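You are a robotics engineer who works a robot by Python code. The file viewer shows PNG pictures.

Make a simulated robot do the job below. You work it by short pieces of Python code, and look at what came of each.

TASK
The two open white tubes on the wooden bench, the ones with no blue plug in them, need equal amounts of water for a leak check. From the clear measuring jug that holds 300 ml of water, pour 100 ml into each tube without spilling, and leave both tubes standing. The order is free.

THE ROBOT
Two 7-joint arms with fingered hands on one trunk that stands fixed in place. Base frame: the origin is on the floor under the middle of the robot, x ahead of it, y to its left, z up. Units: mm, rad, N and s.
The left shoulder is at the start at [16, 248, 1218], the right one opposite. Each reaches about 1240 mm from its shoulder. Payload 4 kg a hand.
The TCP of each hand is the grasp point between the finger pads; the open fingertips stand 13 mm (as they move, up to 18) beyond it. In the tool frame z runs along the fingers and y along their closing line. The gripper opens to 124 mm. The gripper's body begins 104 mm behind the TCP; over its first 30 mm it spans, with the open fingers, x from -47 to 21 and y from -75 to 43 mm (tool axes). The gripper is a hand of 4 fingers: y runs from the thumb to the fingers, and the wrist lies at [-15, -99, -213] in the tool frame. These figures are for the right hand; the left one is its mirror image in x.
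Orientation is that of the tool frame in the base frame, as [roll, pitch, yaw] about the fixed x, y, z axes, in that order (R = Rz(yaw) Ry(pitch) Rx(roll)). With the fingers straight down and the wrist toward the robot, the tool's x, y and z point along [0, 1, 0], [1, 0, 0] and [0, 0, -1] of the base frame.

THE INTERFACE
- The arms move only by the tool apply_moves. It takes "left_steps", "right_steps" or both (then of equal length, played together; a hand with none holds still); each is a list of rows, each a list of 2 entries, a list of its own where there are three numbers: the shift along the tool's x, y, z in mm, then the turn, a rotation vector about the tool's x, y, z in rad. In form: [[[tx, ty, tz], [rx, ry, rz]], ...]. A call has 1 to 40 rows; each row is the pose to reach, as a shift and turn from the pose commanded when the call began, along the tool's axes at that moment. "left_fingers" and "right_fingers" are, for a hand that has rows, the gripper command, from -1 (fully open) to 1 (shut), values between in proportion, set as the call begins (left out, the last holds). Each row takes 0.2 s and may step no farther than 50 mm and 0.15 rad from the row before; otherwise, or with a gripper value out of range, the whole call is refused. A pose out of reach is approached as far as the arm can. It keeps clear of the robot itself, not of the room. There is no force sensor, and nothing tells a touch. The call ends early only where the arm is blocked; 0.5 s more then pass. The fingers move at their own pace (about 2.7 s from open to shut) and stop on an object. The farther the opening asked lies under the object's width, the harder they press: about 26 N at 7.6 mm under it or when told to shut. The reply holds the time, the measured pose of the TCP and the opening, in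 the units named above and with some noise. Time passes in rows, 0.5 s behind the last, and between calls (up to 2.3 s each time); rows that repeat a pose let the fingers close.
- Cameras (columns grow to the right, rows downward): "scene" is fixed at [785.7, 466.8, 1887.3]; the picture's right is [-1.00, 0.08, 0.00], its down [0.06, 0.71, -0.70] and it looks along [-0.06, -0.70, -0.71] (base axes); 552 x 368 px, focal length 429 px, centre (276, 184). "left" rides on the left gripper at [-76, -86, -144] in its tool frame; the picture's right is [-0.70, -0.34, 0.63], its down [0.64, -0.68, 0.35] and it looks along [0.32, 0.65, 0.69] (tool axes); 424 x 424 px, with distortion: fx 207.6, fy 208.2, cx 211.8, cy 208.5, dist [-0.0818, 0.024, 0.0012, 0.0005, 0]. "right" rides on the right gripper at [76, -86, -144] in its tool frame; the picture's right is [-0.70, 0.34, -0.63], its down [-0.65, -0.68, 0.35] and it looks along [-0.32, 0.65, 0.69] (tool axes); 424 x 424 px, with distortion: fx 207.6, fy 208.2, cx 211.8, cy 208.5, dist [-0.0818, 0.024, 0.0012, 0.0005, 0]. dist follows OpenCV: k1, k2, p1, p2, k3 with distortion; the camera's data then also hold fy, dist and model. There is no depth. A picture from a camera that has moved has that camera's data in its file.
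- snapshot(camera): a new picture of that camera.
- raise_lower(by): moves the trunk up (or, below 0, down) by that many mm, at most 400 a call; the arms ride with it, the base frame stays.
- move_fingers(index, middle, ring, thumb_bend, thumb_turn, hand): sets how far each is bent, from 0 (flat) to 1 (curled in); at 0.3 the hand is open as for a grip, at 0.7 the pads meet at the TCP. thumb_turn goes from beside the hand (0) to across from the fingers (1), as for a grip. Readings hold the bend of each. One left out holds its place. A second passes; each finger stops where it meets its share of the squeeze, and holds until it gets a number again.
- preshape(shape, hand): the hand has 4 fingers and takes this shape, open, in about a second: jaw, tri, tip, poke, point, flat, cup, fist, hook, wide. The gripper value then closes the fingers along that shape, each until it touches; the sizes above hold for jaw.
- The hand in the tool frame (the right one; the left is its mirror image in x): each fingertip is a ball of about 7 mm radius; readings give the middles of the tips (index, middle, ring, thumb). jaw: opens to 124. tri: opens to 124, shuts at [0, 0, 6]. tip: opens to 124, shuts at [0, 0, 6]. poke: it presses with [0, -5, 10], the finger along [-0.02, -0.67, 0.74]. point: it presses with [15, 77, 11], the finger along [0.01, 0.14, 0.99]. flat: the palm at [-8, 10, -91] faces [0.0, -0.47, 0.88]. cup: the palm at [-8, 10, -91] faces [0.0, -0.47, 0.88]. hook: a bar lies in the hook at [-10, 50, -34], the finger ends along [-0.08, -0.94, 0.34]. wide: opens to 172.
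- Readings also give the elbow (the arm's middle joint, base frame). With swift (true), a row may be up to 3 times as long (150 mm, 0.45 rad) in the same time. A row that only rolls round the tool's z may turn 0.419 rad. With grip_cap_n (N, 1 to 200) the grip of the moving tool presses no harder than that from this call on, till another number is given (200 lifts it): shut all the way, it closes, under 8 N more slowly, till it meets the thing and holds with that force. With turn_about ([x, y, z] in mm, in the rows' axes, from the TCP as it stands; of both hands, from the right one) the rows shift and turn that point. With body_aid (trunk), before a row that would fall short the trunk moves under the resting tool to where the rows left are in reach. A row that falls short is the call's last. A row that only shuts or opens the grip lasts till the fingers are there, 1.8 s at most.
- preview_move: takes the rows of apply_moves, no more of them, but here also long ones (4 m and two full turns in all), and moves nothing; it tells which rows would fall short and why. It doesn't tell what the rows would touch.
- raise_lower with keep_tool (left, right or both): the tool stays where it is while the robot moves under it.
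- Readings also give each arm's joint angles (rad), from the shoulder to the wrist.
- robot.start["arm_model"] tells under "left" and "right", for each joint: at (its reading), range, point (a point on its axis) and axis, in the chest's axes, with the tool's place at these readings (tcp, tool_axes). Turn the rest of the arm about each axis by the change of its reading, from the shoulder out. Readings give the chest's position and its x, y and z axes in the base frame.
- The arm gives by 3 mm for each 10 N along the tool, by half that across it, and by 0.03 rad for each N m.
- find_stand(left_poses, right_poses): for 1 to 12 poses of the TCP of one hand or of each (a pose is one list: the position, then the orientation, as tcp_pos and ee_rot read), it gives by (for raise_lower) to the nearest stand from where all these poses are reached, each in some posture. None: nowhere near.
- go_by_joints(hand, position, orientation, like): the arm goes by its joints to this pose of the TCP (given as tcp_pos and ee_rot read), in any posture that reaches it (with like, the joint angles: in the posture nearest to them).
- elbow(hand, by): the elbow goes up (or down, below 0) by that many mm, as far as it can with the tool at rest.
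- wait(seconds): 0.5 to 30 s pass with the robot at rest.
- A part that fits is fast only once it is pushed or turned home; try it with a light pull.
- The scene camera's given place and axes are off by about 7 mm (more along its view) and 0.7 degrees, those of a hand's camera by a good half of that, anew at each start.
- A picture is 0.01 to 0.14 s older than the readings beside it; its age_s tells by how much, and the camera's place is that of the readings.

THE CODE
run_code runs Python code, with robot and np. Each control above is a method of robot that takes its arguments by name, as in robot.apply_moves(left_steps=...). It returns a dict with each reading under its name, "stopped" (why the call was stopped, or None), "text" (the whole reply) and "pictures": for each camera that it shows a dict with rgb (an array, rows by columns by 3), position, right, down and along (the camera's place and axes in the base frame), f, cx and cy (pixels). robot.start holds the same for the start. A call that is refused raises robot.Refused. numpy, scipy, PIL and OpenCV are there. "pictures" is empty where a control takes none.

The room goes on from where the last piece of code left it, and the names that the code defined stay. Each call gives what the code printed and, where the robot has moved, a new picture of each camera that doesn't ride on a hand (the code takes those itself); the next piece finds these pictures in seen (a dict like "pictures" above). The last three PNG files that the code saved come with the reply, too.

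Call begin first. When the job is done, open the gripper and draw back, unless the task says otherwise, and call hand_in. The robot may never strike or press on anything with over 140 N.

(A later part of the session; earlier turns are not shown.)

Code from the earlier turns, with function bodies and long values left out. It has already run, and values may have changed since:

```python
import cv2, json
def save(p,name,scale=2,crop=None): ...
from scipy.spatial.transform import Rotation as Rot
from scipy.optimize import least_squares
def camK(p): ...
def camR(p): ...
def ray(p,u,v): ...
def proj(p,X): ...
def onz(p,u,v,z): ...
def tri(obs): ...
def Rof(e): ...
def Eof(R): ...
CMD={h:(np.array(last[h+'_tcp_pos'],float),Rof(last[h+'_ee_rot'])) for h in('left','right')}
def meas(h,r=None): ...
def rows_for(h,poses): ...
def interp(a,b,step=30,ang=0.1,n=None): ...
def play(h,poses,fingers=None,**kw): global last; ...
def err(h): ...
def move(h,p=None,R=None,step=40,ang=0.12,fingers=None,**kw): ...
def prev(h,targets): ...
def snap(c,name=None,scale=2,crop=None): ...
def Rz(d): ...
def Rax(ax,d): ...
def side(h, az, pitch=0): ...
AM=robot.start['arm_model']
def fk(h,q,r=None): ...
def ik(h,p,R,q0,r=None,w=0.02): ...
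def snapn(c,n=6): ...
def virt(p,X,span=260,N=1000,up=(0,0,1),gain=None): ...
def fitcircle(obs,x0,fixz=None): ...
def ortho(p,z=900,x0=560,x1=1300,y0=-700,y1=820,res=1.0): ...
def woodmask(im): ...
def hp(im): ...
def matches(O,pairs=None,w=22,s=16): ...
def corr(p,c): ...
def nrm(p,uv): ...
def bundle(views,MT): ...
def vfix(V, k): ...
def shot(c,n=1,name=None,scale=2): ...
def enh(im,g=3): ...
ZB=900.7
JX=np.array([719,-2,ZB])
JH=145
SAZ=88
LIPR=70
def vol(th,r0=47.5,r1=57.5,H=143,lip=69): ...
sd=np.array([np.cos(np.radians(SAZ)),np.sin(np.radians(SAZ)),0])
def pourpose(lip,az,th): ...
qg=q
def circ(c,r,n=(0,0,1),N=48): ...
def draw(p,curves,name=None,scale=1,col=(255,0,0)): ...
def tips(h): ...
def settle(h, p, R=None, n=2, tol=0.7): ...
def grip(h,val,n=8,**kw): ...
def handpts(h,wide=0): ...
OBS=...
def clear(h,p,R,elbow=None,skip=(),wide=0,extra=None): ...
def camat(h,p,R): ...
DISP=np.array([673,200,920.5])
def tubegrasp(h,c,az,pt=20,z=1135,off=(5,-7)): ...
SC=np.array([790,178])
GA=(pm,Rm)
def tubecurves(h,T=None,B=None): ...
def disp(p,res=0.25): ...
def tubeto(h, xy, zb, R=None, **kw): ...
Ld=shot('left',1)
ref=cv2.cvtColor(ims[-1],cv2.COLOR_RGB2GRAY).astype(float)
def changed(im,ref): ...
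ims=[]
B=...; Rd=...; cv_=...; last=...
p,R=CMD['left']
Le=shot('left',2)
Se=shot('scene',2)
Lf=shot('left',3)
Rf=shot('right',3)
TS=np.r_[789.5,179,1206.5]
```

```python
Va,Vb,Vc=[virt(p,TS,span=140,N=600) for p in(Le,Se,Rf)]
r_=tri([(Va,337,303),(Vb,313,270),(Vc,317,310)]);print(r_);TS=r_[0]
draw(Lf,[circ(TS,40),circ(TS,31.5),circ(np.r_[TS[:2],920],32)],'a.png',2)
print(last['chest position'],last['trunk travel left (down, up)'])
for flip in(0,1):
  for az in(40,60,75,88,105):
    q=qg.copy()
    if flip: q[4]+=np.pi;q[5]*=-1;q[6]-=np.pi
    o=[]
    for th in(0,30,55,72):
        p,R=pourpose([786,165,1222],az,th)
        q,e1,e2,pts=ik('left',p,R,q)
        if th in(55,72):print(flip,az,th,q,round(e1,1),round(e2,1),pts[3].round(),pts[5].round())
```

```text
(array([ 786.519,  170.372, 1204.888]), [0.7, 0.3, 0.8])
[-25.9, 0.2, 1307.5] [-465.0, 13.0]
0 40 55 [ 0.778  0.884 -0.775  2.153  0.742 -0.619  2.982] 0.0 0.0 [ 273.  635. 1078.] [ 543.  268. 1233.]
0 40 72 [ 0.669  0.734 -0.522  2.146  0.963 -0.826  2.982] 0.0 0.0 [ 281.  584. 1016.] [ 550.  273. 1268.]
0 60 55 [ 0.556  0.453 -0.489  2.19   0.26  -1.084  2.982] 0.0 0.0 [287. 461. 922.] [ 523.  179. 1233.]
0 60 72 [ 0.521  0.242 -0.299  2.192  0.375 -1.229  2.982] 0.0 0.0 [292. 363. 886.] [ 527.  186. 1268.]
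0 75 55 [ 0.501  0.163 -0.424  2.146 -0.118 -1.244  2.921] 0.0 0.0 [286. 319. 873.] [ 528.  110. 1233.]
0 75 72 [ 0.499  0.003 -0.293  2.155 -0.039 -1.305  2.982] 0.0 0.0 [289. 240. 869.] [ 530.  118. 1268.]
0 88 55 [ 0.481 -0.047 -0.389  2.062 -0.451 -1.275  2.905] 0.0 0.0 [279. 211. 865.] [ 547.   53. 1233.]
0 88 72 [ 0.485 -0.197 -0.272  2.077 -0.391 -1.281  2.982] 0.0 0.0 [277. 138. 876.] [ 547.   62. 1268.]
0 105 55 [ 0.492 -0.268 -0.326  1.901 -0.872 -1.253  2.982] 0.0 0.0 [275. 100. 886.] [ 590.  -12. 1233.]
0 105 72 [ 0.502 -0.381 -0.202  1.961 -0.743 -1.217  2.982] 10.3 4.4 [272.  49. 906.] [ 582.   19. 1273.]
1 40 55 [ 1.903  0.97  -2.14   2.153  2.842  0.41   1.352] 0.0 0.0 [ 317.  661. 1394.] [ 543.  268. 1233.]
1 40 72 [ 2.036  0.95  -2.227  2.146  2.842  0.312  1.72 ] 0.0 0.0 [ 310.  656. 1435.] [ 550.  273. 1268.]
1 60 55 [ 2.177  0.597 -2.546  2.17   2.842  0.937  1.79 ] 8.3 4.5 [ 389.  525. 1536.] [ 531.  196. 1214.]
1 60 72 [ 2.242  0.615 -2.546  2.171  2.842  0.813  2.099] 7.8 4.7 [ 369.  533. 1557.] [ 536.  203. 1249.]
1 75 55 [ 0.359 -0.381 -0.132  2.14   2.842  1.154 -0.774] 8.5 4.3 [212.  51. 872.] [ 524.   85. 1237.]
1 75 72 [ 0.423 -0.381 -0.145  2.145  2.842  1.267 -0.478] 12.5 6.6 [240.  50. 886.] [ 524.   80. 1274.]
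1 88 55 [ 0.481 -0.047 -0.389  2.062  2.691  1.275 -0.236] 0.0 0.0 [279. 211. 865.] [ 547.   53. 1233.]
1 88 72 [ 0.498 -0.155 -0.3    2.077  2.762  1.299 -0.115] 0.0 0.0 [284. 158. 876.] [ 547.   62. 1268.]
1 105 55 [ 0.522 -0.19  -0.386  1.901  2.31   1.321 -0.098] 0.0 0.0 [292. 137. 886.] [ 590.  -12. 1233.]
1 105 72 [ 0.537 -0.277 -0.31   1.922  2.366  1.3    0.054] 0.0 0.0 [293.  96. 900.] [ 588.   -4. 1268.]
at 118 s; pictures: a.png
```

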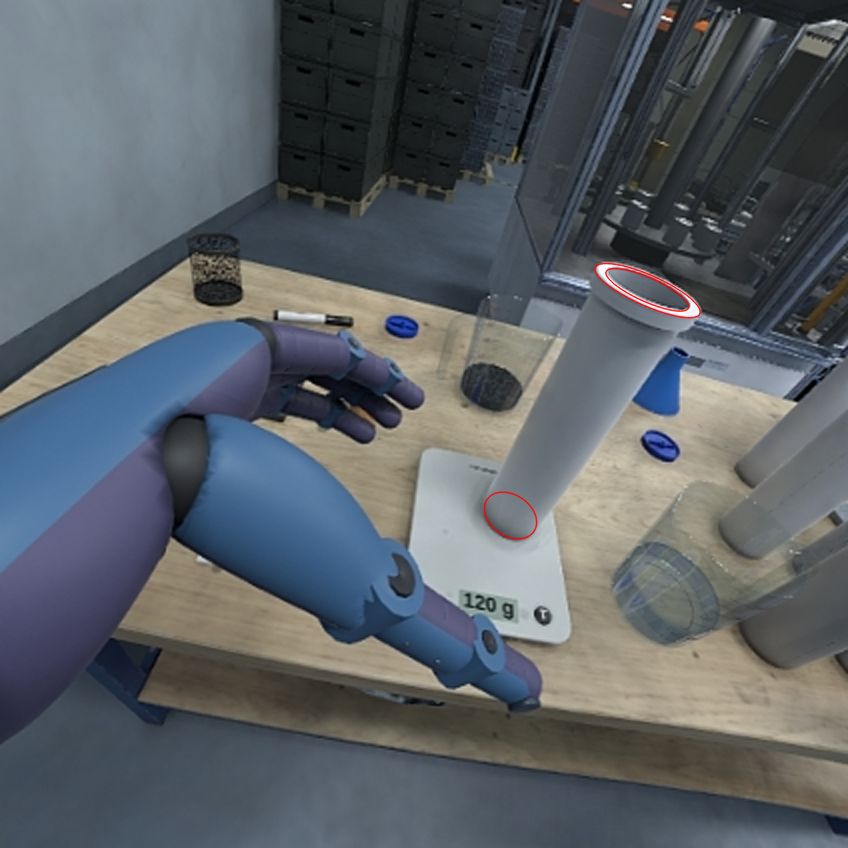

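```python
def mkgrasp(gaz,pt,gh=68,off=(0,-5)):
    R=side('left',gaz,pt);f=np.array([np.cos(np.radians(gaz)),np.sin(np.radians(gaz)),0])
    p=JX+[0,0,gh]-off[0]*R[:,1]-off[1]*f
    return p,R
def pourp(G,lip,az,th):
    pg_,Rg_=G;lt=Rg_.T@(JX+sd*LIPR+[0,0,JH]-pg_)
    R=Rz(az-SAZ)@Rax(np.cross([0,0,1],sd),th)@Rg_
    return np.array(lip)-R@lt,R
def ikm(h,p,R,q0):
    rg=np.array(AM[h]['range']);mid=rg.mean(1);half=(rg[:,1]-rg[:,0])/2
    def f(q):
        pp,RR,_=fk(h,q)
        m=half-np.abs(q-mid)
        return np.r_[(pp-p)/30,Rot.from_matrix(RR@R.T).as_rotvec()*10,0.3*np.maximum(0.5-m,0),0.01*(q-q0)]
    s=least_squares(f,q0,max_nfev=40);pp,RR,pts=fk(h,s.x)
    return s.x,(half-np.abs(s.x-mid)).min(),np.linalg.norm(pp-p),pts
for gaz,pt in((-25,0),(-25,20),(-45,0),(-45,20),(-60,15)):
    G=mkgrasp(gaz,pt)
    q0,m,e,pts=ikm('left',*G,qg);print('G',gaz,pt,q0,round(m,2),pts[3].round(),clear('left',*G,pts[3],wide=10))
    for az in(20,45,70,95):
        q=q0;ms=[]
        for th in(0,55,72):
            q,m,e,pts=ikm('left',*pourp(G,[786,165,1222],az,th),q);ms.append(round(m,2))
        print('   ',az,ms,q,round(e,1),pts[3].round(),pts[5].round())
```

```text
G -25 0 [ 0.128  0.028 -0.551  1.884 -1.1   -0.871  2.597] 0.4 [107. 244. 797.] {'jug': -3, 'scale': 3, 'P2': 17, 'bench': 15}
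    20 [np.float64(0.5), np.float64(0.02), np.float64(-0.38)] [ 2.328  0.782 -2.679  2.004  1.197  0.504  3.38 ] 0.3 [ 308.  604. 1546.] [ 601.  343. 1269.]
    45 [np.float64(0.47), np.float64(0.35), np.float64(0.35)] [ 0.483  0.06  -0.039  2.161  0.714 -1.377  2.549] 0.0 [283. 279. 866.] [ 544.  249. 1269.]
    70 [np.float64(0.43), np.float64(0.36), np.float64(0.25)] [ 0.461 -0.151 -0.153  2.164  0.053 -1.31   2.724] 0.0 [270. 165. 866.] [ 531.  139. 1269.]
    95 [np.float64(0.5), np.float64(0.16), np.float64(0.05)] [ 0.481 -0.345 -0.215  2.009 -0.588 -1.212  2.956] 0.1 [266.  66. 895.] [ 566.   33. 1269.]
G -25 20 [ 0.348  0.203 -0.752  1.962 -0.684 -1.34   2.33 ] 0.55 [210. 329. 835.] {'jug': -5, 'scale': 11, 'P2': 17, 'bench': 31}
    20 [np.float64(0.61), np.float64(0.64), np.float64(0.56)] [ 1.228  0.995 -1.15   1.826  2.307 -0.806  1.742] 0.0 [ 307.  667. 1218.] [ 669.  360. 1295.]
    45 [np.float64(0.43), np.float64(0.45), np.float64(0.48)] [ 0.669  0.572 -0.355  2.03   1.228 -1.109  2.503] 0.0 [312. 520. 982.] [ 598.  293. 1295.]
    70 [np.float64(0.4), np.float64(0.39), np.float64(0.4)] [ 0.556  0.039 -0.13   2.117  0.462 -1.44   2.563] 0.0 [314. 265. 887.] [ 562.  201. 1295.]
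    95 [np.float64(0.5), np.float64(0.35), np.float64(0.24)] [ 0.555 -0.157 -0.204  2.062 -0.154 -1.408  2.735] 0.0 [310. 160. 893.] [ 567.  103. 1295.]
G -45 0 [ 0.191  0.246 -0.586  1.926 -0.703 -0.642  2.503] 0.5 [136. 356. 815.] {'A': 51, 'jug': -3, 'scale': 3, 'P2': 36, 'bench': 8}
    20 [np.float64(0.49), np.float64(-0.08), np.float64(-0.31)] [ 2.026  0.88  -2.42   1.914  1.124  0.739  3.315] 0.2 [ 335.  635. 1438.] [ 628.  341. 1194.]
    45 [np.float64(0.5), np.float64(0.47), np.float64(0.44)] [ 0.425  0.345 -0.223  2.077  1.049 -0.738  2.503] 0.0 [245. 417. 875.] [ 569.  258. 1194.]
    70 [np.float64(0.5), np.float64(0.43), np.float64(0.33)] [ 0.366 -0.075 -0.147  2.104  0.298 -0.832  2.626] 0.0 [228. 205. 838.] [ 550.  158. 1194.]
    95 [np.float64(0.49), np.float64(0.19), np.float64(0.02)] [ 0.367 -0.38  -0.125  1.987 -0.429 -0.699  2.815] 0.1 [216.  52. 873.] [ 575.   59. 1194.]
G -45 20 [ 0.461  0.447 -0.853  2.007 -0.345 -1.089  2.341] 0.51 [245. 449. 889.] {'A': 49, 'jug': -5, 'scale': 18, 'P2': 36, 'bench': 31}
    20 [np.float64(0.81), np.float64(0.5), np.float64(0.5)] [ 0.819  0.788 -0.669  1.743  2.363 -0.936  1.5  ] 0.0 [ 308.  602. 1068.] [ 695.  360. 1222.]
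    45 [np.float64(0.59), np.float64(0.56), np.float64(0.56)] [ 0.934  0.916 -0.937  1.955  1.927 -0.309  1.956] 0.0 [ 295.  644. 1124.] [ 621.  303. 1222.]
    70 [np.float64(0.47), np.float64(0.45), np.float64(0.45)] [ 0.485  0.252 -0.241  2.064  0.677 -0.884  2.502] 0.0 [276. 370. 878.] [ 578.  220. 1222.]
    95 [np.float64(0.47), np.float64(0.46), np.float64(0.32)] [ 0.45  -0.078 -0.201  2.044 -0.02  -0.947  2.633] 0.0 [267. 201. 859.] [ 574.  127. 1222.]
G -60 15 [ 0.582  0.618 -0.989  1.971 -0.233 -0.76   2.484] 0.52 [269. 525. 951.] {'A': 30, 'jug': -4, 'scale': 16, 'P2': 56, 'bench': 31}
    20 [np.float64(0.38), np.float64(-0.11), np.float64(-0.29)] [ 1.935  0.761 -2.409  1.702  0.947  1.128  3.288] 0.1 [ 386.  591. 1423.] [ 703.  339. 1162.]
    45 [np.float64(0.5), np.float64(0.34), np.float64(0.23)] [ 1.756  0.883 -2.115  1.89   1.37   0.683  2.769] 0.1 [ 361.  631. 1356.] [ 637.  288. 1162.]
    70 [np.float64(0.57), np.float64(0.5), np.float64(0.5)] [ 0.476  0.374 -0.376  1.984  0.744 -0.406  2.502] 0.0 [264. 426. 890.] [ 599.  213. 1162.]
    95 [np.float64(0.5), np.float64(0.5), np.float64(0.34)] [ 0.396 -0.065 -0.195  1.965  0.037 -0.538  2.578] 0.0 [242. 208. 845.] [ 596.  130. 1162.]
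at 118 s; pictures: none, as the robot has not moved
```

```python
OBS['A']=(TS[:2],40,1205)
G=mkgrasp(-30,20,gh=64,off=(4,-7))
PAZ=25
def lipt(az,back=8,dz=17): return TS+[-back*np.cos(np.radians(az)),-back*np.sin(np.radians(az)),dz]
for th in(0,30,45,55,60,65,72):
    p,R=pourp(G,lipt(PAZ),PAZ,th);print(th,p.round(),clear('left',p,R),camat('left',p,R)['position'].round())
up=np.array([0,0,60.])
tg=[pourp(G,lipt(PAZ,70)+up,PAZ,0),pourp(G,lipt(PAZ,40)+up,PAZ,40),pourp(G,lipt(PAZ)+up,PAZ,60),pourp(G,lipt(PAZ)+up,PAZ,74)]
r=prev('left',tg)
if 'every row' in r['text']:
    for t in tg: move('left',*t)
last=robot.preshape(shape='fist',hand='right')
pv,Rv=np.array([595,70,1010]),side('right',78,32)
print(clear('right',pv,Rv),camat('right',pv,Rv)['position'],proj(camat('right',pv,Rv),DISP));r=prev('right',[([540,0,1080],Rv),(pv,Rv)])
Lg=shot('left',1,'a.png')
```

```text
0 [ 711.  131. 1141.] {'A': -48} [ 631.  242. 1261.]
30 [ 684.  118. 1190.] {'A': -17} [ 662.  256. 1307.]
45 [ 680.  116. 1219.] {'A': -6} [ 684.  266. 1322.]
55 [ 681.  116. 1238.] {'A': 0} [ 700.  274. 1328.]
60 [ 683.  117. 1248.] {'A': 3} [ 709.  278. 1330.]
65 [ 685.  118. 1257.] {'A': 5} [ 717.  282. 1331.]
72 [ 690.  121. 1270.] {'A': 8} [ 729.  287. 1331.]
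every row is in reach
left fingertips at the last pose, as now bent (base frame): [[726.0, 97.0, 1281.0], [711.0, 96.0, 1274.0], [697.0, 98.0, 1265.0], [661.0, 144.0, 1394.0]]
left at [654.3, 107.4, 1204.7] err [-0.975  2.975  3.812] [ 0.084 -0.253 -0.092] q [0.726, 0.892, -0.604, 2.108, 1.319, -0.717, 1.274] elbow [264.2, 640.9, 1073.6] w 122.9
left at [651.1, 104.7, 1270.4] err [-0.465  2.005  1.184] [ 0.055 -0.135  0.028] q [0.801, 0.852, -0.564, 2.042, 1.651, -0.906, 1.731] elbow [288.2, 627.4, 1085.7] w 122.9
left at [683.5, 119.1, 1308.6] err [0.799 1.886 0.685] [ 0.165 -0.126 -0.118] q [0.859, 0.813, -0.546, 1.929, 1.836, -0.991, 1.918] elbow [313.4, 611.9, 1091.8] w 122.9
left at [690.8, 123.3, 1334.6] err [-0.53   2.063  1.196] [ 0.069 -0.273 -0.192] q [0.881, 0.799, -0.538, 1.899, 1.937, -1.012, 2.094] elbow [323.8, 607.0, 1097.1] w 122.9
{'jug': -7} [ 498.68     7.079 1149.09 ] [[147.928 252.397]]
every row is in reach
right fingertips at the last pose, as now bent (base frame): [[572.0, 17.0, 1051.0], [568.0, 10.0, 1039.0], [562.0, 1.0, 1029.0], [627.0, 55.0, 1046.0]]
at 128 s; pictures: scene, a.png
```

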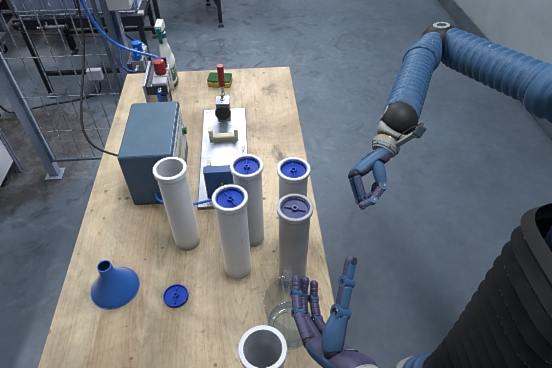

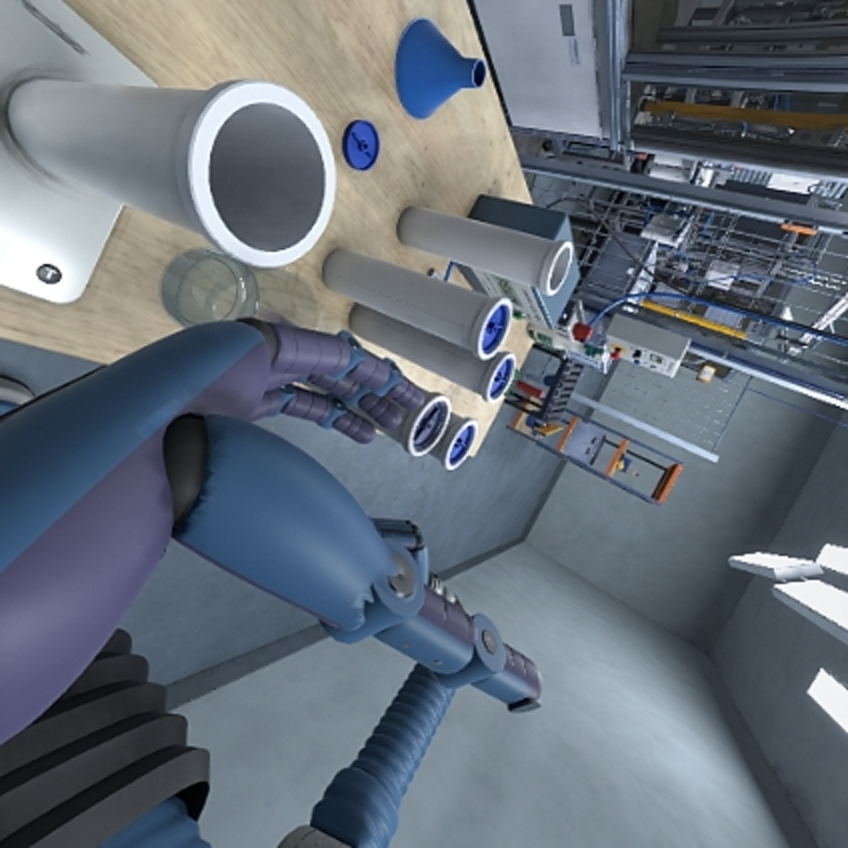

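```python
qp=np.array(last['left_joint angles'])
for gaz,pt,gh in((-30,20,56),(-22,20,56),(-22,10,56),(-22,10,50),(-22,5,56),(-16,10,56),(-22,0,58)):
    G=mkgrasp(gaz,pt,gh=gh,off=(4,-7))
    q0,m,e,pts=ikm('left',*G,qg)
    print('G',gaz,pt,gh,round(m,2),clear('left',*G,pts[3],wide=8))
    for az in(10,25,40):
        o=[]
        for th in(52,58,69):
            p,R=pourp(G,lipt(az),az,th);q,m,e,pts=ikm('left',p,R,qp)
            o.append((clear('left',p,R,wide=-6).get('A'),round(float(m),2),proj(camat('left',p,R),DISP)[0].round().tolist()))
        print('    ',az,o)
```

```text
G -30 20 56 0.55 {'A': 58, 'jug': -5, 'scale': 5, 'P2': 18, 'bench': 19}
     10 [(7, 0.72, [37.0, 215.0]), (10, 0.73, [30.0, 195.0]), (15, 0.75, [19.0, 156.0])]
     25 [(7, 0.57, [13.0, 209.0]), (10, 0.58, [6.0, 187.0]), (15, 0.6, [-6.0, 145.0])]
     40 [(7, 0.46, [-11.0, 196.0]), (10, 0.47, [-19.0, 173.0]), (15, 0.48, [-34.0, 126.0])]
G -22 20 56 0.57 {'A': 59, 'jug': -5, 'scale': 3, 'P2': 12, 'bench': 19}
     10 [(9, 0.66, [60.0, 208.0]), (13, 0.68, [57.0, 189.0]), (18, 0.71, [52.0, 153.0])]
     25 [(9, 0.52, [40.0, 200.0]), (13, 0.54, [37.0, 180.0]), (18, 0.57, [32.0, 142.0])]
     40 [(9, 0.42, [22.0, 187.0]), (13, 0.43, [18.0, 166.0]), (18, 0.46, [13.0, 126.0])]
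G -22 10 56 0.5 {'A': 59, 'jug': -3, 'scale': 1, 'P2': 12, 'bench': 19}
     10 [(14, 0.59, [40.0, 194.0]), (19, 0.6, [39.0, 173.0]), (25, 0.63, [40.0, 135.0])]
     25 [(14, 0.46, [19.0, 182.0]), (19, 0.46, [19.0, 160.0]), (25, 0.49, [19.0, 119.0])]
     40 [(14, 0.36, [-0.0, 165.0]), (19, 0.37, [-0.0, 142.0]), (25, 0.39, [1.0, 97.0])]
G -22 10 50 0.5 {'A': 59, 'jug': -3, 'scale': -4, 'P2': 12, 'bench': 13}
     10 [(19, 0.58, [41.0, 191.0]), (24, 0.59, [40.0, 170.0]), (30, 0.61, [40.0, 131.0])]
     25 [(19, 0.45, [20.0, 179.0]), (24, 0.45, [19.0, 157.0]), (30, 0.47, [20.0, 115.0])]
     40 [(19, 0.36, [0.0, 162.0]), (24, 0.36, [0.0, 138.0]), (30, 0.38, [1.0, 93.0])]
G -22 5 56 0.44 {'A': 59, 'jug': -2, 'scale': -2, 'P2': 12, 'bench': 15}
     10 [(17, 0.56, [30.0, 185.0]), (22, 0.56, [31.0, 164.0]), (28, 0.58, [34.0, 124.0])]
     25 [(17, 0.43, [9.0, 172.0]), (22, 0.43, [10.0, 149.0]), (28, 0.45, [14.0, 106.0])]
     40 [(17, 0.34, [-11.0, 151.0]), (22, 0.34, [-9.0, 127.0]), (28, 0.35, [-4.0, 81.0])]
G -16 10 56 0.47 {'A': 61, 'jug': -3, 'scale': 2, 'P2': 11, 'bench': 19}
     10 [(17, 0.55, [58.0, 193.0]), (21, 0.57, [59.0, 174.0]), (27, 0.6, [63.0, 138.0])]
     25 [(17, 0.42, [40.0, 181.0]), (21, 0.43, [42.0, 161.0]), (27, 0.47, [46.0, 124.0])]
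     40 [(17, 0.34, [25.0, 164.0]), (21, 0.35, [27.0, 143.0]), (27, 0.38, [32.0, 104.0])]
G -22 0 58 0.35 {'A': 59, 'jug': -2, 'scale': -3, 'P2': 12, 'bench': 7}
     10 [(19, 0.53, [20.0, 176.0]), (24, 0.53, [22.0, 154.0]), (30, 0.54, [30.0, 114.0])]
     25 [(19, 0.4, [-2.0, 160.0]), (24, 0.4, [1.0, 136.0]), (30, 0.41, [10.0, 93.0])]
     40 [(19, 0.32, [-22.0, 137.0]), (24, 0.32, [-18.0, 112.0]), (30, 0.33, [-8.0, 65.0])]
at 128 s; pictures: none, as the robot has not moved
```

```python
G=mkgrasp(-25,10,gh=54,off=(4,-7));PAZ=8
move('right',[520,-250,1300],side('right',90,40))
move('left',*pourp(G,lipt(25,110)+up,25,0))
pre=(G[0]-95*G[1][:,2]+[0,0,15],G[1])
mid=(np.array([620,70,1130.]),side('left',-50,20))
print(pre[0],clear('left',*pre,wide=8),clear('left',*mid,wide=8))
r=prev('left',[mid,pre,G,(G[0]+[0,0,120],G[1])])
last=robot.preshape(shape='wide',hand='left');print(last['left_grip_width'],last['left_fingertips'])
grip('left',-0.62,5)
if 'every row' in r['text']:
    move('left',*mid);move('left',*pre,step=25)
def jugcurves(base=None,R=None):
    base=JX if base is None else base;R=np.eye(3) if R is None else R
    n=R[:,2];s=R@sd
    return [circ(base+n*JH,59,n),circ(base,49,n),np.array([base+n*JH+s*LIPR]),np.array([base+n*JH+s*LIPR,base+n*(JH-35)+s*56.5,base+s*49]),np.array([base+n*135-s*58,base+n*130-s*92,base+n*30-s*94])]
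Lh=shot('left',4);Sh=shot('scene',4)
cv_=jugcurves()+tips('left')
draw(virt(Lh,JX+[0,0,75],span=260,gain=2),cv_,'a.png');draw(virt(Sh,JX+[-40,0,75],span=330,gain=1.5),cv_,'b.png')
```

```text
right at [517.7, -250.9, 1301.2] err [-2.3 -0.9  1.2] [ 0.021 -0.206  0.511] q [1.292, 1.468, -0.976, 2.346, -1.484, 0.785, -1.913] elbow [94.0, -760.8, 1307.9] w 0.1
left at [618.5, 87.9, 1193.2] err [-1.13   0.734  2.312] [-0.105  0.12   0.223] q [0.569, 0.888, -0.567, 2.227, 1.042, -0.557, 1.583] elbow [220.9, 637.9, 1037.3] w 122.9
[638.862  30.955 986.197] {'jug': 36, 'scale': 28, 'bench': 48} {'A': 67}
every row is in reach
left fingertips at the last pose, as now bent (base frame): [[758.0, 53.0, 1083.0], [754.0, 55.0, 1067.0], [749.0, 59.0, 1052.0], [695.0, -70.0, 1076.0]]
171.3 [[-7.9, 91.5, -12.0], [8.8, 91.8, -11.9], [24.9, 88.9, -14.2], [-0.1, -90.5, -15.3]]
left width 137.9 [0.26, 0.27, 0.26, 0.38, 0.98] [[-7.6, 77.1, 1.2], [9.3, 77.1, 0.3], [25.2, 77.4, -3.3], [0.2, -76.2, -2.8]] [618.5, 87.9, 1193.2]
left at [618.9, 71.8, 1131.4] err [-1.1  1.8  1.4] [ 0.134 -0.006  0.137] q [0.38, 0.518, -0.546, 2.423, -0.01, -1.297, 2.018] elbow [208.8, 488.2, 890.7] w 137.9
left at [638.0, 33.7, 987.4] err [-0.862  2.745  1.203] [ 0.088 -0.152 -0.165] q [0.11, 0.23, -0.672, 2.164, -0.871, -1.18, 2.402] elbow [92.6, 342.0, 805.6] w 137.9
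at 142 s; pictures: scene, a.png, b.png
```

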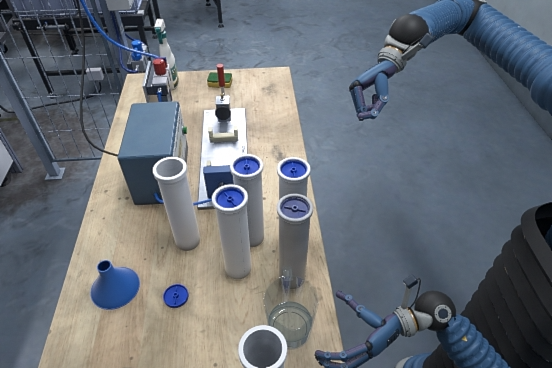

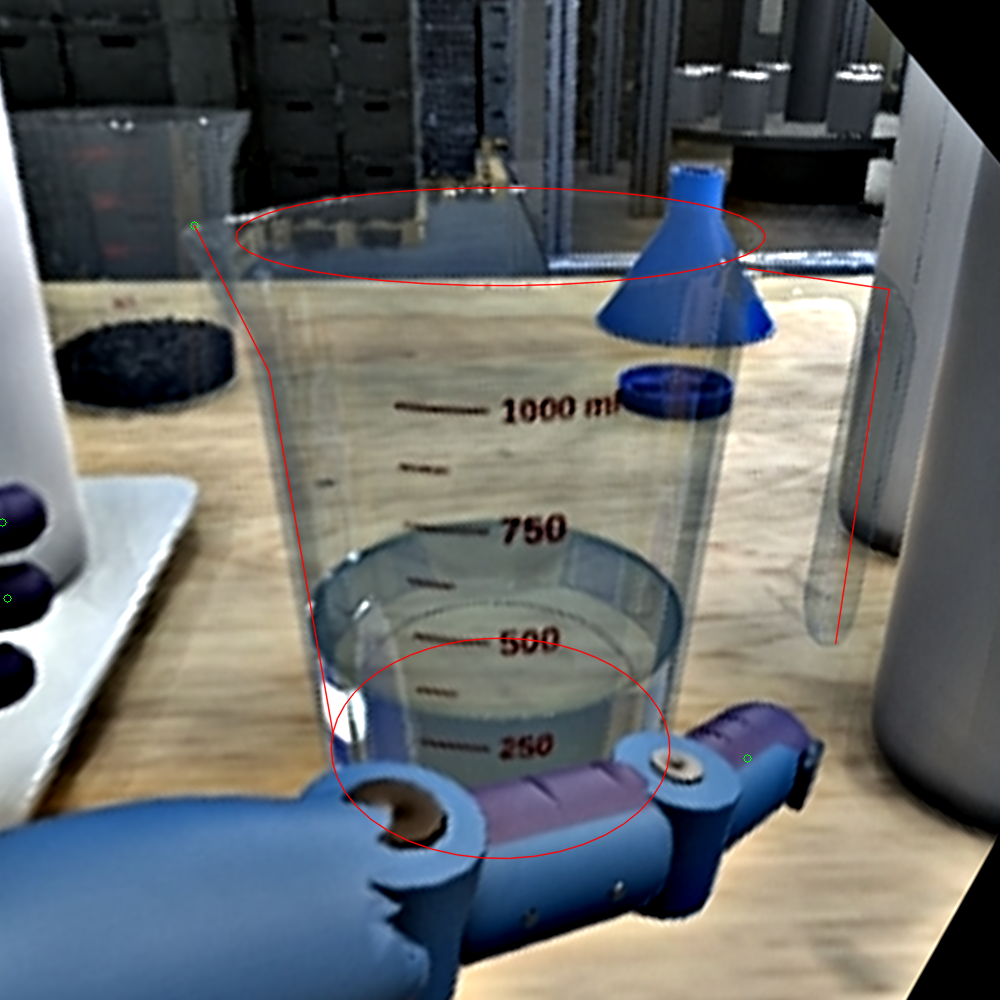

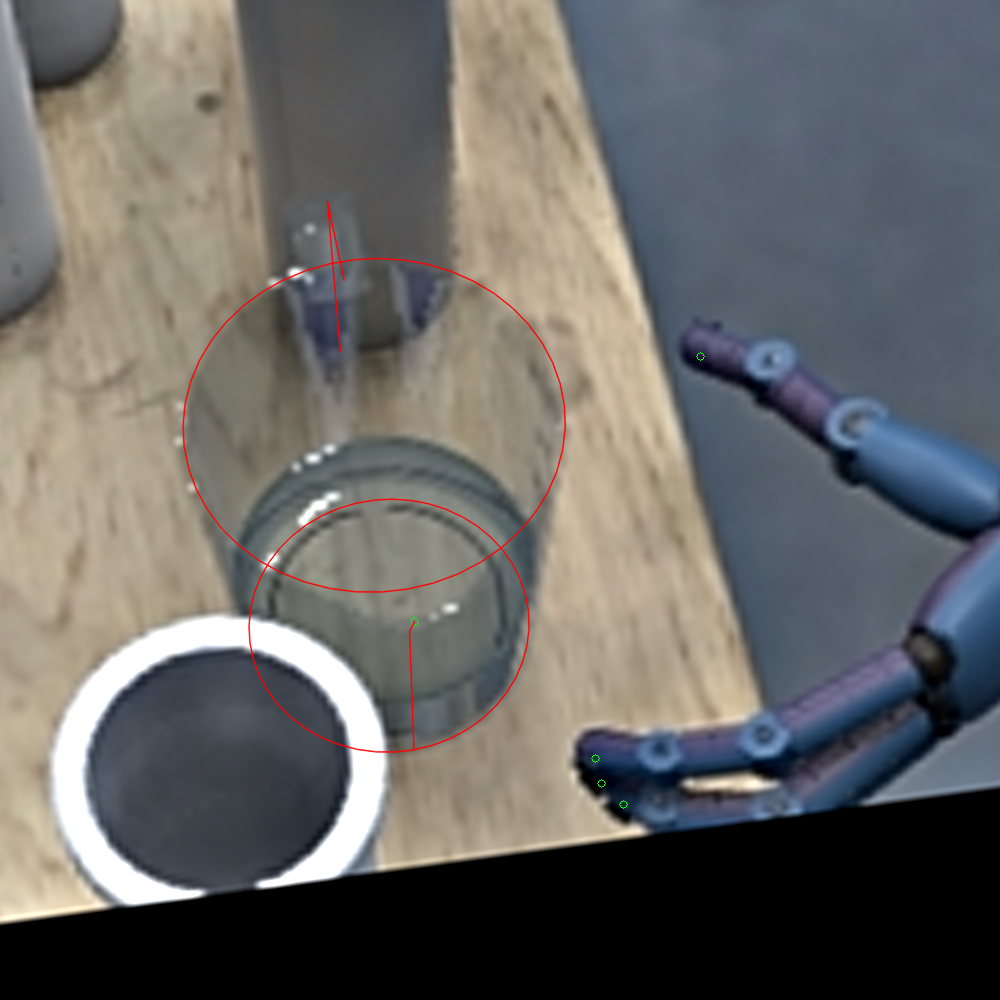

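```python
JX=np.array([719.3,-1,ZB]);G=mkgrasp(-25,10,gh=54,off=(4,-7))
move('left',G[0]-40*G[1][:,2]+[0,0,2],G[1],step=15)
move('left',G[0]-np.array([-0.9,2,1.2]),G[1],step=12)
settle('left',*G)
Li=shot('left',4);Si=shot('scene',4)
cv_=jugcurves()+tips('left')
draw(virt(Li,JX+[0,0,75],span=230,gain=1.5),cv_,'a.png');draw(virt(Si,JX+[-20,0,75],span=280,gain=1.5),cv_,'b.png')
```

```text
left at [687.4, 11.9, 963.6] err [-0.852  2.836 -0.046] [ 0.088 -0.152 -0.165] q [0.175, 0.188, -0.674, 2.026, -0.878, -1.138, 2.447] elbow [128.9, 321.4, 808.3] w 137.9
left at [723.7, -7.9, 955.1] err [-1.154  1.684  1.6  ] [ 0.088 -0.152 -0.165] q [0.23, 0.15, -0.679, 1.925, -0.885, -1.112, 2.475] elbow [155.0, 303.6, 814.1] w 137.9
left settled [724.1, -7.4, 955.0] [-3.115, 1.397, 2.73]
at 146 s; pictures: scene, a.png, b.png
```

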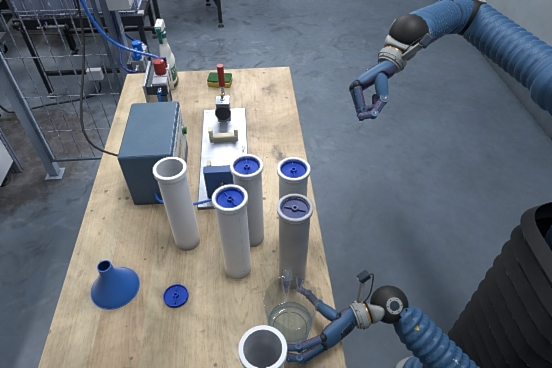

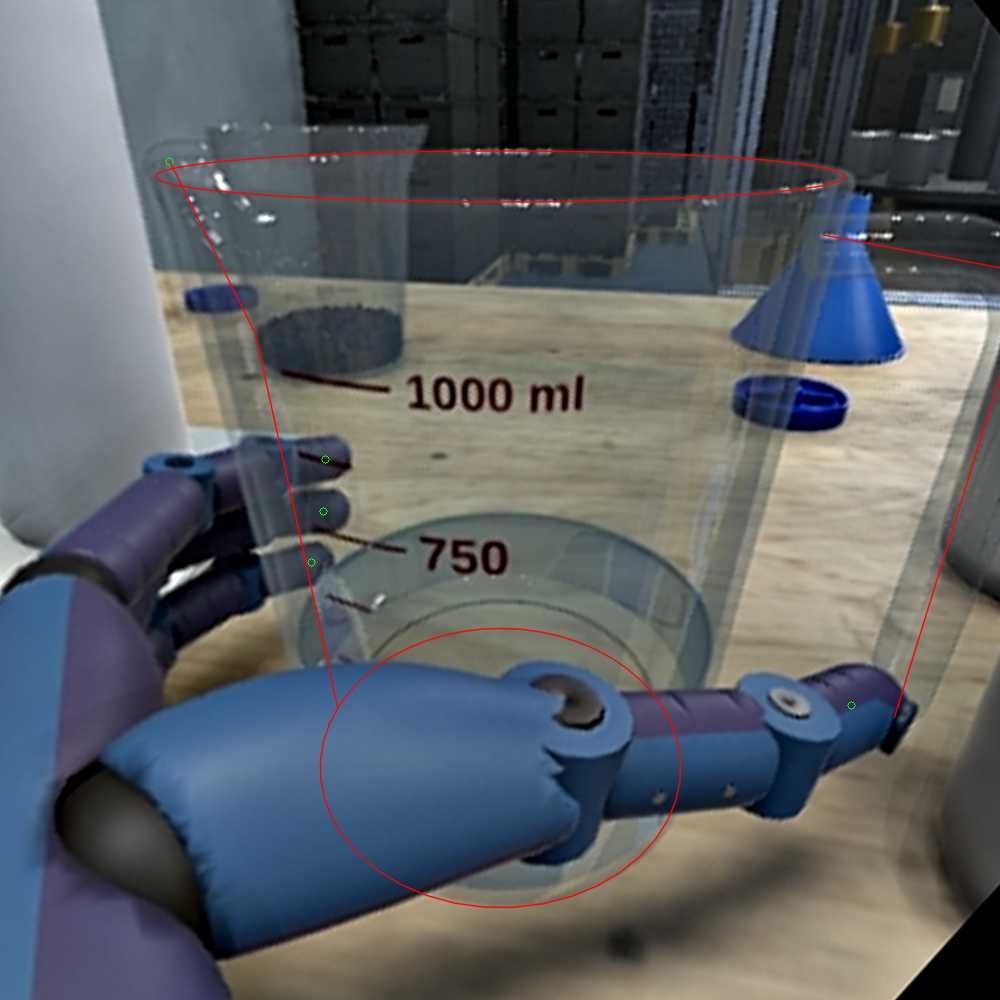

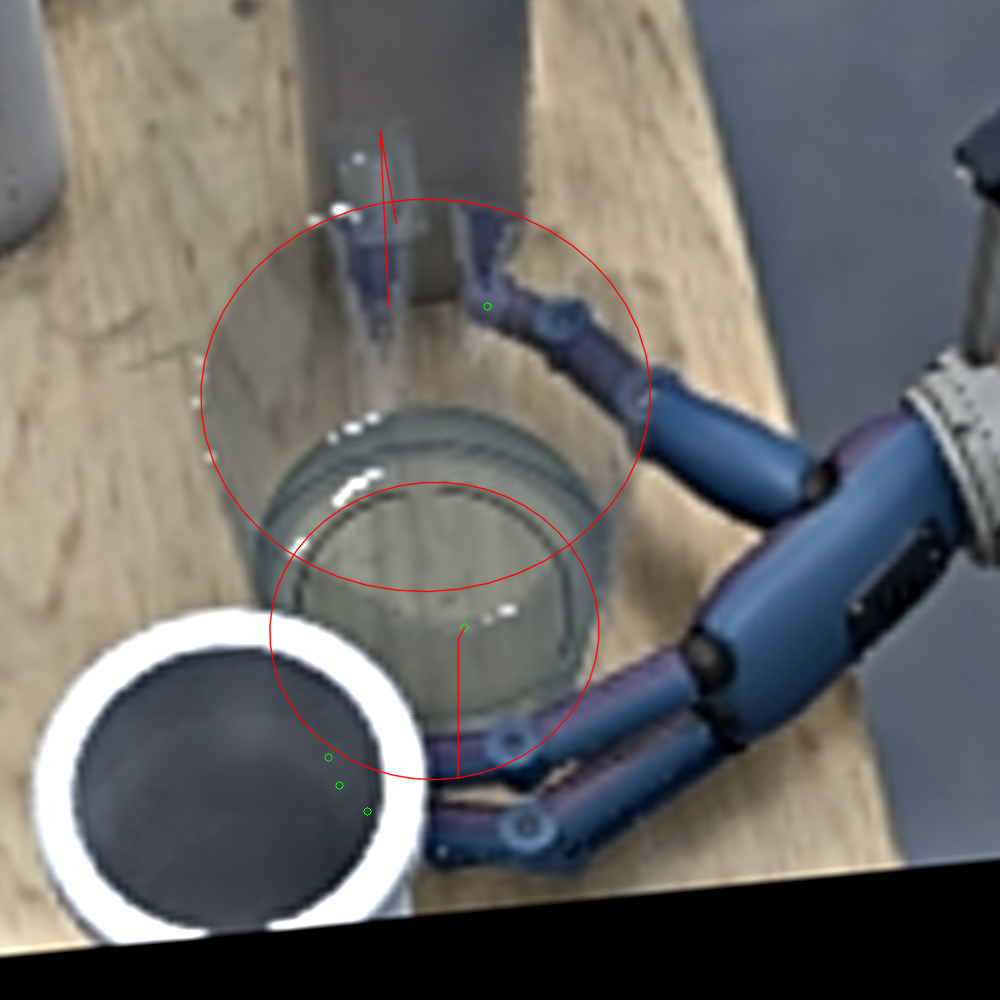

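```python
grip('left',-0.42,4)
grip('left',1,10,grip_cap_n=24)
Lj=shot('left',4);Sj=shot('scene',4)
cv_=jugcurves()+tips('left')
draw(virt(Lj,JX+[0,0,75],span=230,gain=1.5),cv_,'a.png');draw(virt(Sj,JX+[-20,0,75],span=280,gain=1.5),cv_,'b.png')
```

```text
left width 122.9 [0.31, 0.31, 0.3, 0.3, 0.98] [[-7.6, 67.4, 3.6], [9.1, 68.3, 5.2], [24.8, 69.2, -0.4], [0.0, -69.4, 0.6]] [724.1, -7.6, 954.9]
left width 99.9 [0.35, 0.35, 0.36, 0.36, 0.99] [[-8.0, 61.3, 4.8], [8.5, 61.2, 5.7], [25.4, 59.4, 0.2], [0.4, -59.8, 3.8]] [723.9, -7.4, 954.8]
at 151 s; pictures: scene, a.png, b.png
```

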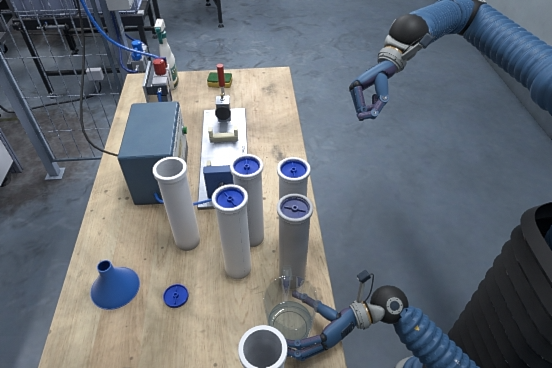

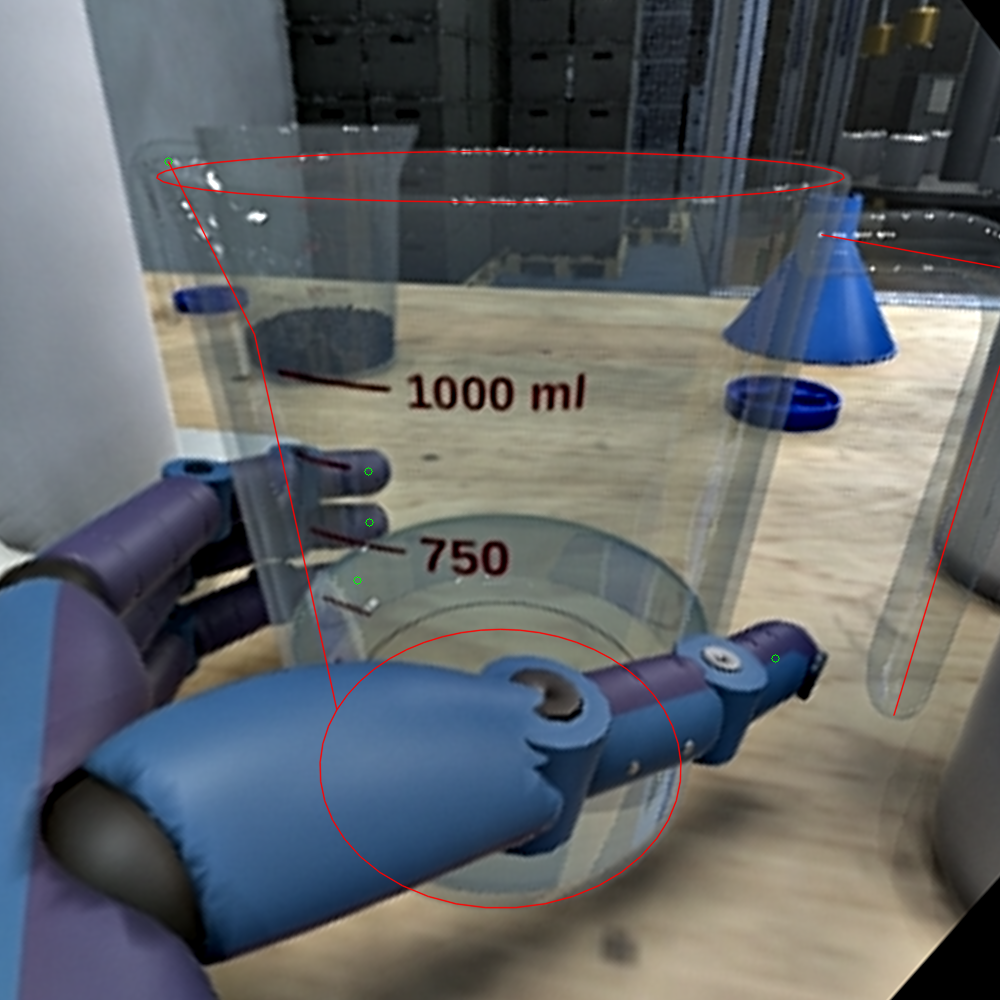

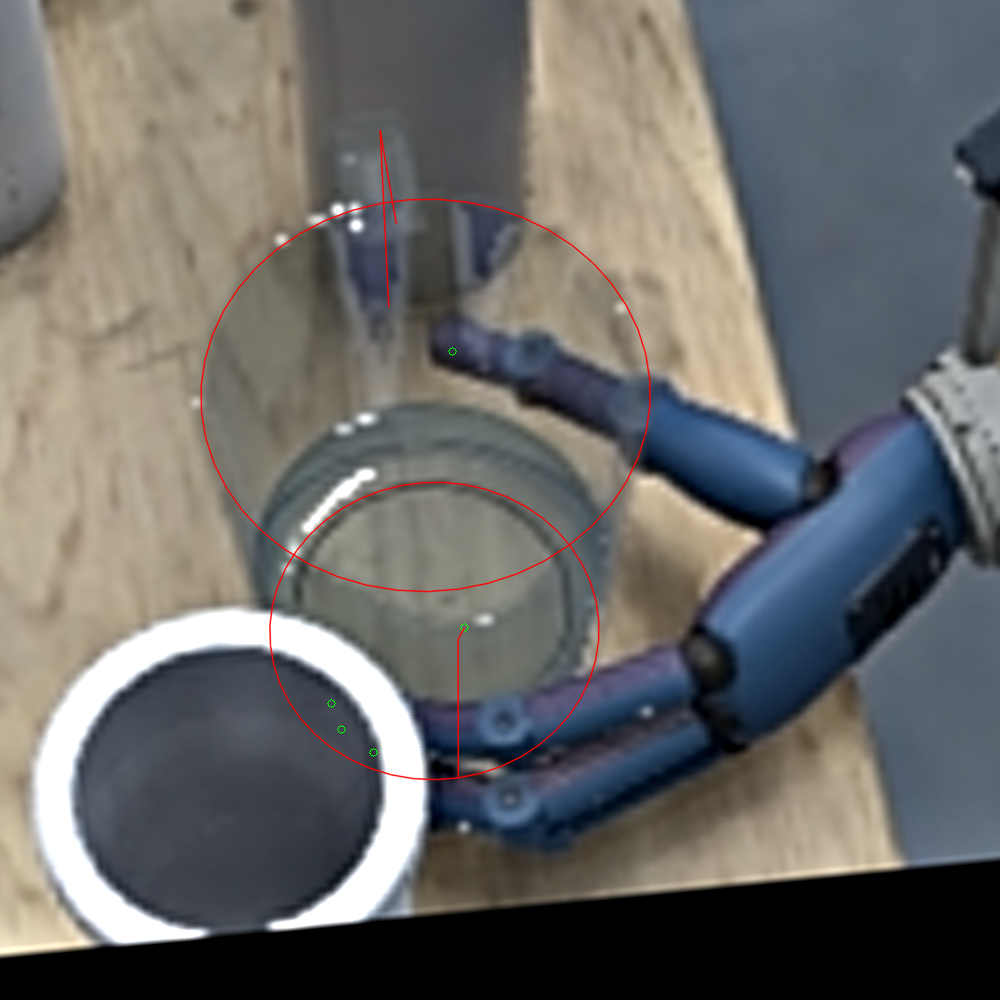

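```python
GM=meas('left');GC=CMD['left'];JREF=Lj
def jugpose(pose=None):
    p,R=meas('left') if pose is None else pose
    D=R@GM[1].T;return p+D@(JX-GM[0]),D
def jugstate():
    b,D=jugpose();n=D[:,2];s=D@sd
    lip=b+n*JH+s*LIPR
    tilt=np.degrees(np.arctan2(-s[2],n[2]));roll=np.degrees(np.arcsin(np.cross(n,s)[2]))
    return lip,tilt,roll,np.degrees(np.arctan2(s[1]+n[1],s[0]+n[0]))
def jugpts(pose):
    b,D=jugpose(pose);n=D[:,2];s=D@sd;P=[circ(b+n*h,49+10*h/JH,n,24) for h in np.linspace(0,JH,16)]
    P.append(np.linspace(b+n*JH+s*LIPR,b+n*(JH-40)+s*56,8));P.append(np.linspace(b+n*135-s*100,b+n*30-s*100,8))
    return np.vstack(P)
def jclear(pose,skip=('jug',)):
    P=jugpts(pose);out={}
    for k,(c,rr,zt) in OBS.items():
        if k in skip: continue
        dh=np.linalg.norm(P[:,:2]-c,axis=1)-rr;dv=P[:,2]-zt
        d=np.where((dh<0)&(dv<0),np.maximum(dh,dv),np.hypot(np.maximum(dh,0),np.maximum(dv,0)))
        if d.min()<70: out[k]=round(float(d.min()))
    return out
def inhand(p,name=None):
    # the picture seen through the reference camera, so the jug should look the same as at the grasp
    q=dict(JREF);q['rgb']=p['rgb'];v=virt(q,JX+[0,0,85],span=200,N=700)
    return v['rgb']
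def redness(im):
    f=im.astype(np.float32);g=f.mean(2);return cv2.GaussianBlur((f[...,0]-f[...,1])/(g+20),(0,0),1.2)-cv2.GaussianBlur((f[...,0]-f[...,1])/(g+20),(0,0),8)+ (cv2.GaussianBlur(g,(0,0),6)-g)/(cv2.GaussianBlur(g,(0,0),6)+20)*0.5
IREF=inhand(JREF);save(IREF,'ref.png',1)
move('left',CMD['left'][0]+[0,2,12],step=6)
Lk=shot('left',2)
move('left',CMD['left'][0]+[-5,22,40],step=12)
Ll=shot('left',2)
print(jugstate())
save(np.hstack([IREF,inhand(Lk),inhand(Ll)]),'a.png',1)
```

```text
left at [723.1, -5.8, 968.0] err [-1.461  1.351  2.7  ] [0.154 0.028 0.092] q [0.234, 0.145, -0.667, 1.946, -0.86, -1.124, 2.445] elbow [158.8, 300.3, 811.6] w 99.1
left at [717.8, 16.8, 1005.4] err [-1.761  1.951  0.1  ] [0.154 0.028 0.092] q [0.286, 0.215, -0.688, 2.025, -0.777, -1.21, 2.419] elbow [182.1, 334.1, 825.6] w 98.5
(array([ 716.163,   93.264, 1096.221]), np.float64(0.0793885664166645), np.float64(0.3401432348827855), np.float64(87.67812496342914))
at 154 s; pictures: scene, ref.png
```

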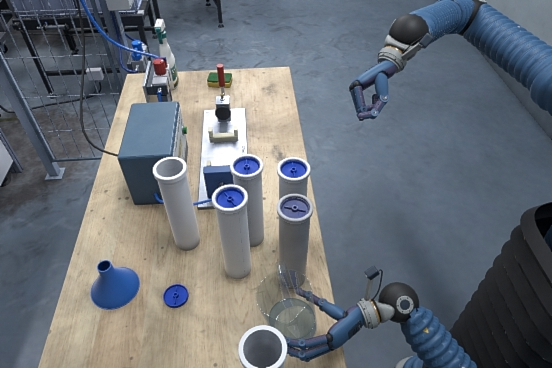

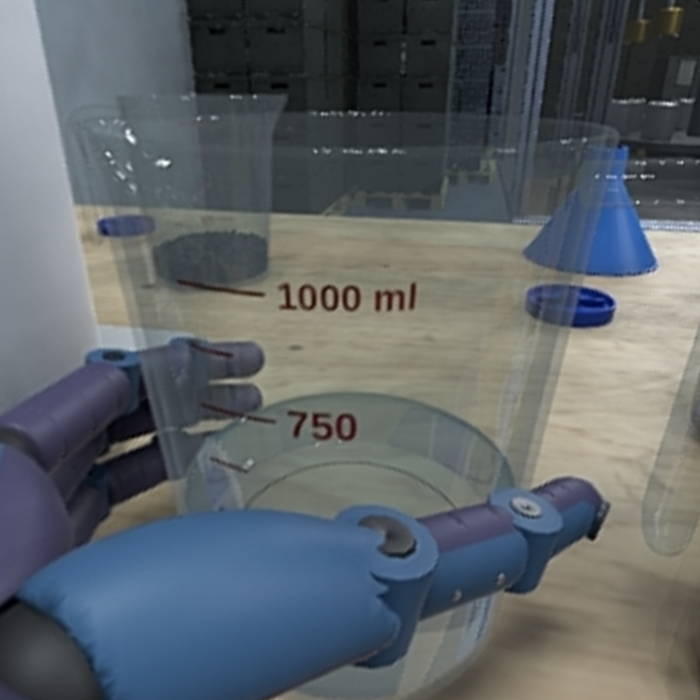

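```python
Sl=shot('scene',4);Ll=shot('left',3)
save(np.hstack([inhand(Lk),inhand(Ll)]),'a.png',1)
draw(virt(Sl,jugpose()[0]+[-20,0,75],span=280,gain=1.5),jugcurves(*jugpose())+tips('left'),'b.png')
print(last['left_fingertips'],last['left_bend'])
```

```text
[[-8.1, 59.6, 5.7], [8.6, 57.4, 4.8], [26.3, 56.8, 1.6], [-0.1, -61.3, 3.3]] [0.36, 0.37, 0.38, 0.41, 0.99]
at 154 s; pictures: a.png, b.png
```

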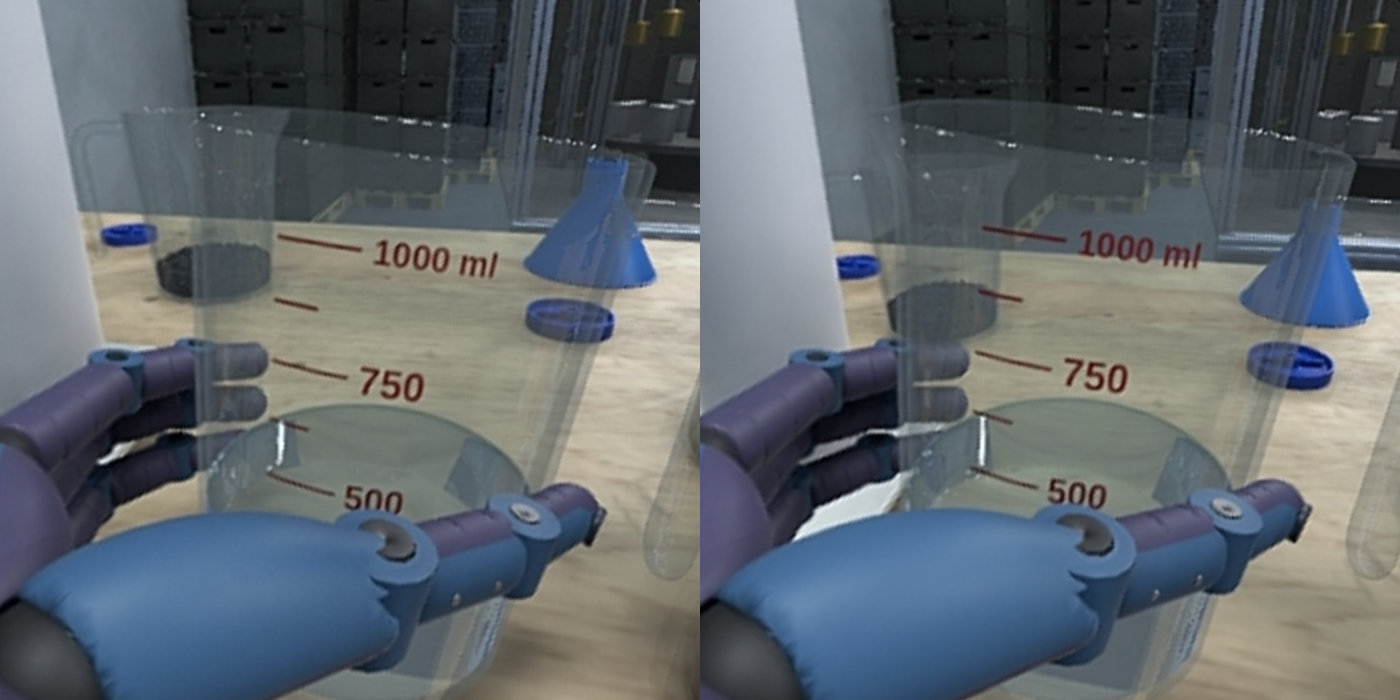

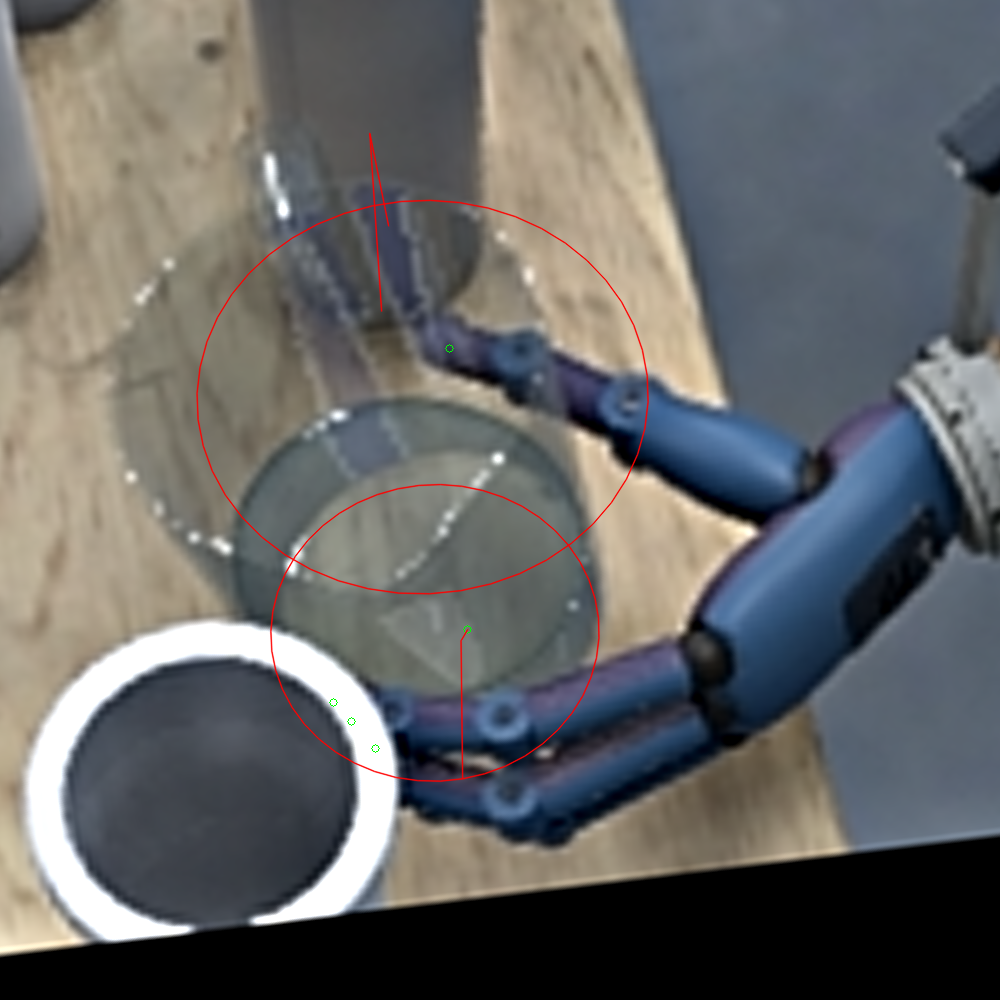

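```python
move('left',GC[0]+[-8,12,14],GC[1],step=12)
move('left',GC[0]+[-8,12,0.5],GC[1],step=4)
Lm=shot('left',2);Sm=shot('scene',4)
save(np.hstack([IREF,inhand(Lm)]),'a.png',1)
draw(virt(Sm,jugpose()[0]+[-20,0,75],span=280,gain=1.5),jugcurves(*jugpose())+tips('left'),'b.png')
print(last['left_fingertips'],last['left_bend'])
```

```text
left at [715.7, 4.8, 969.8] err [-0.861  1.951  2.5  ] [0.154 0.028 0.092] q [0.26, 0.211, -0.716, 1.976, -0.834, -1.178, 2.489] elbow [167.4, 334.3, 818.8] w 98.5
left at [714.3, 5.6, 956.5] err [-2.261  2.751  2.7  ] [ 0.402 -0.398  0.183] q [0.246, 0.211, -0.716, 1.957, -0.86, -1.155, 2.513] elbow [162.3, 334.3, 820.2] w 98.8
[[-8.9, 57.6, 6.3], [8.6, 58.7, 6.6], [25.5, 57.0, 1.3], [1.3, -61.2, 3.6]] [0.37, 0.37, 0.38, 0.41, 0.99]
at 157 s; pictures: scene, a.png, b.png
```

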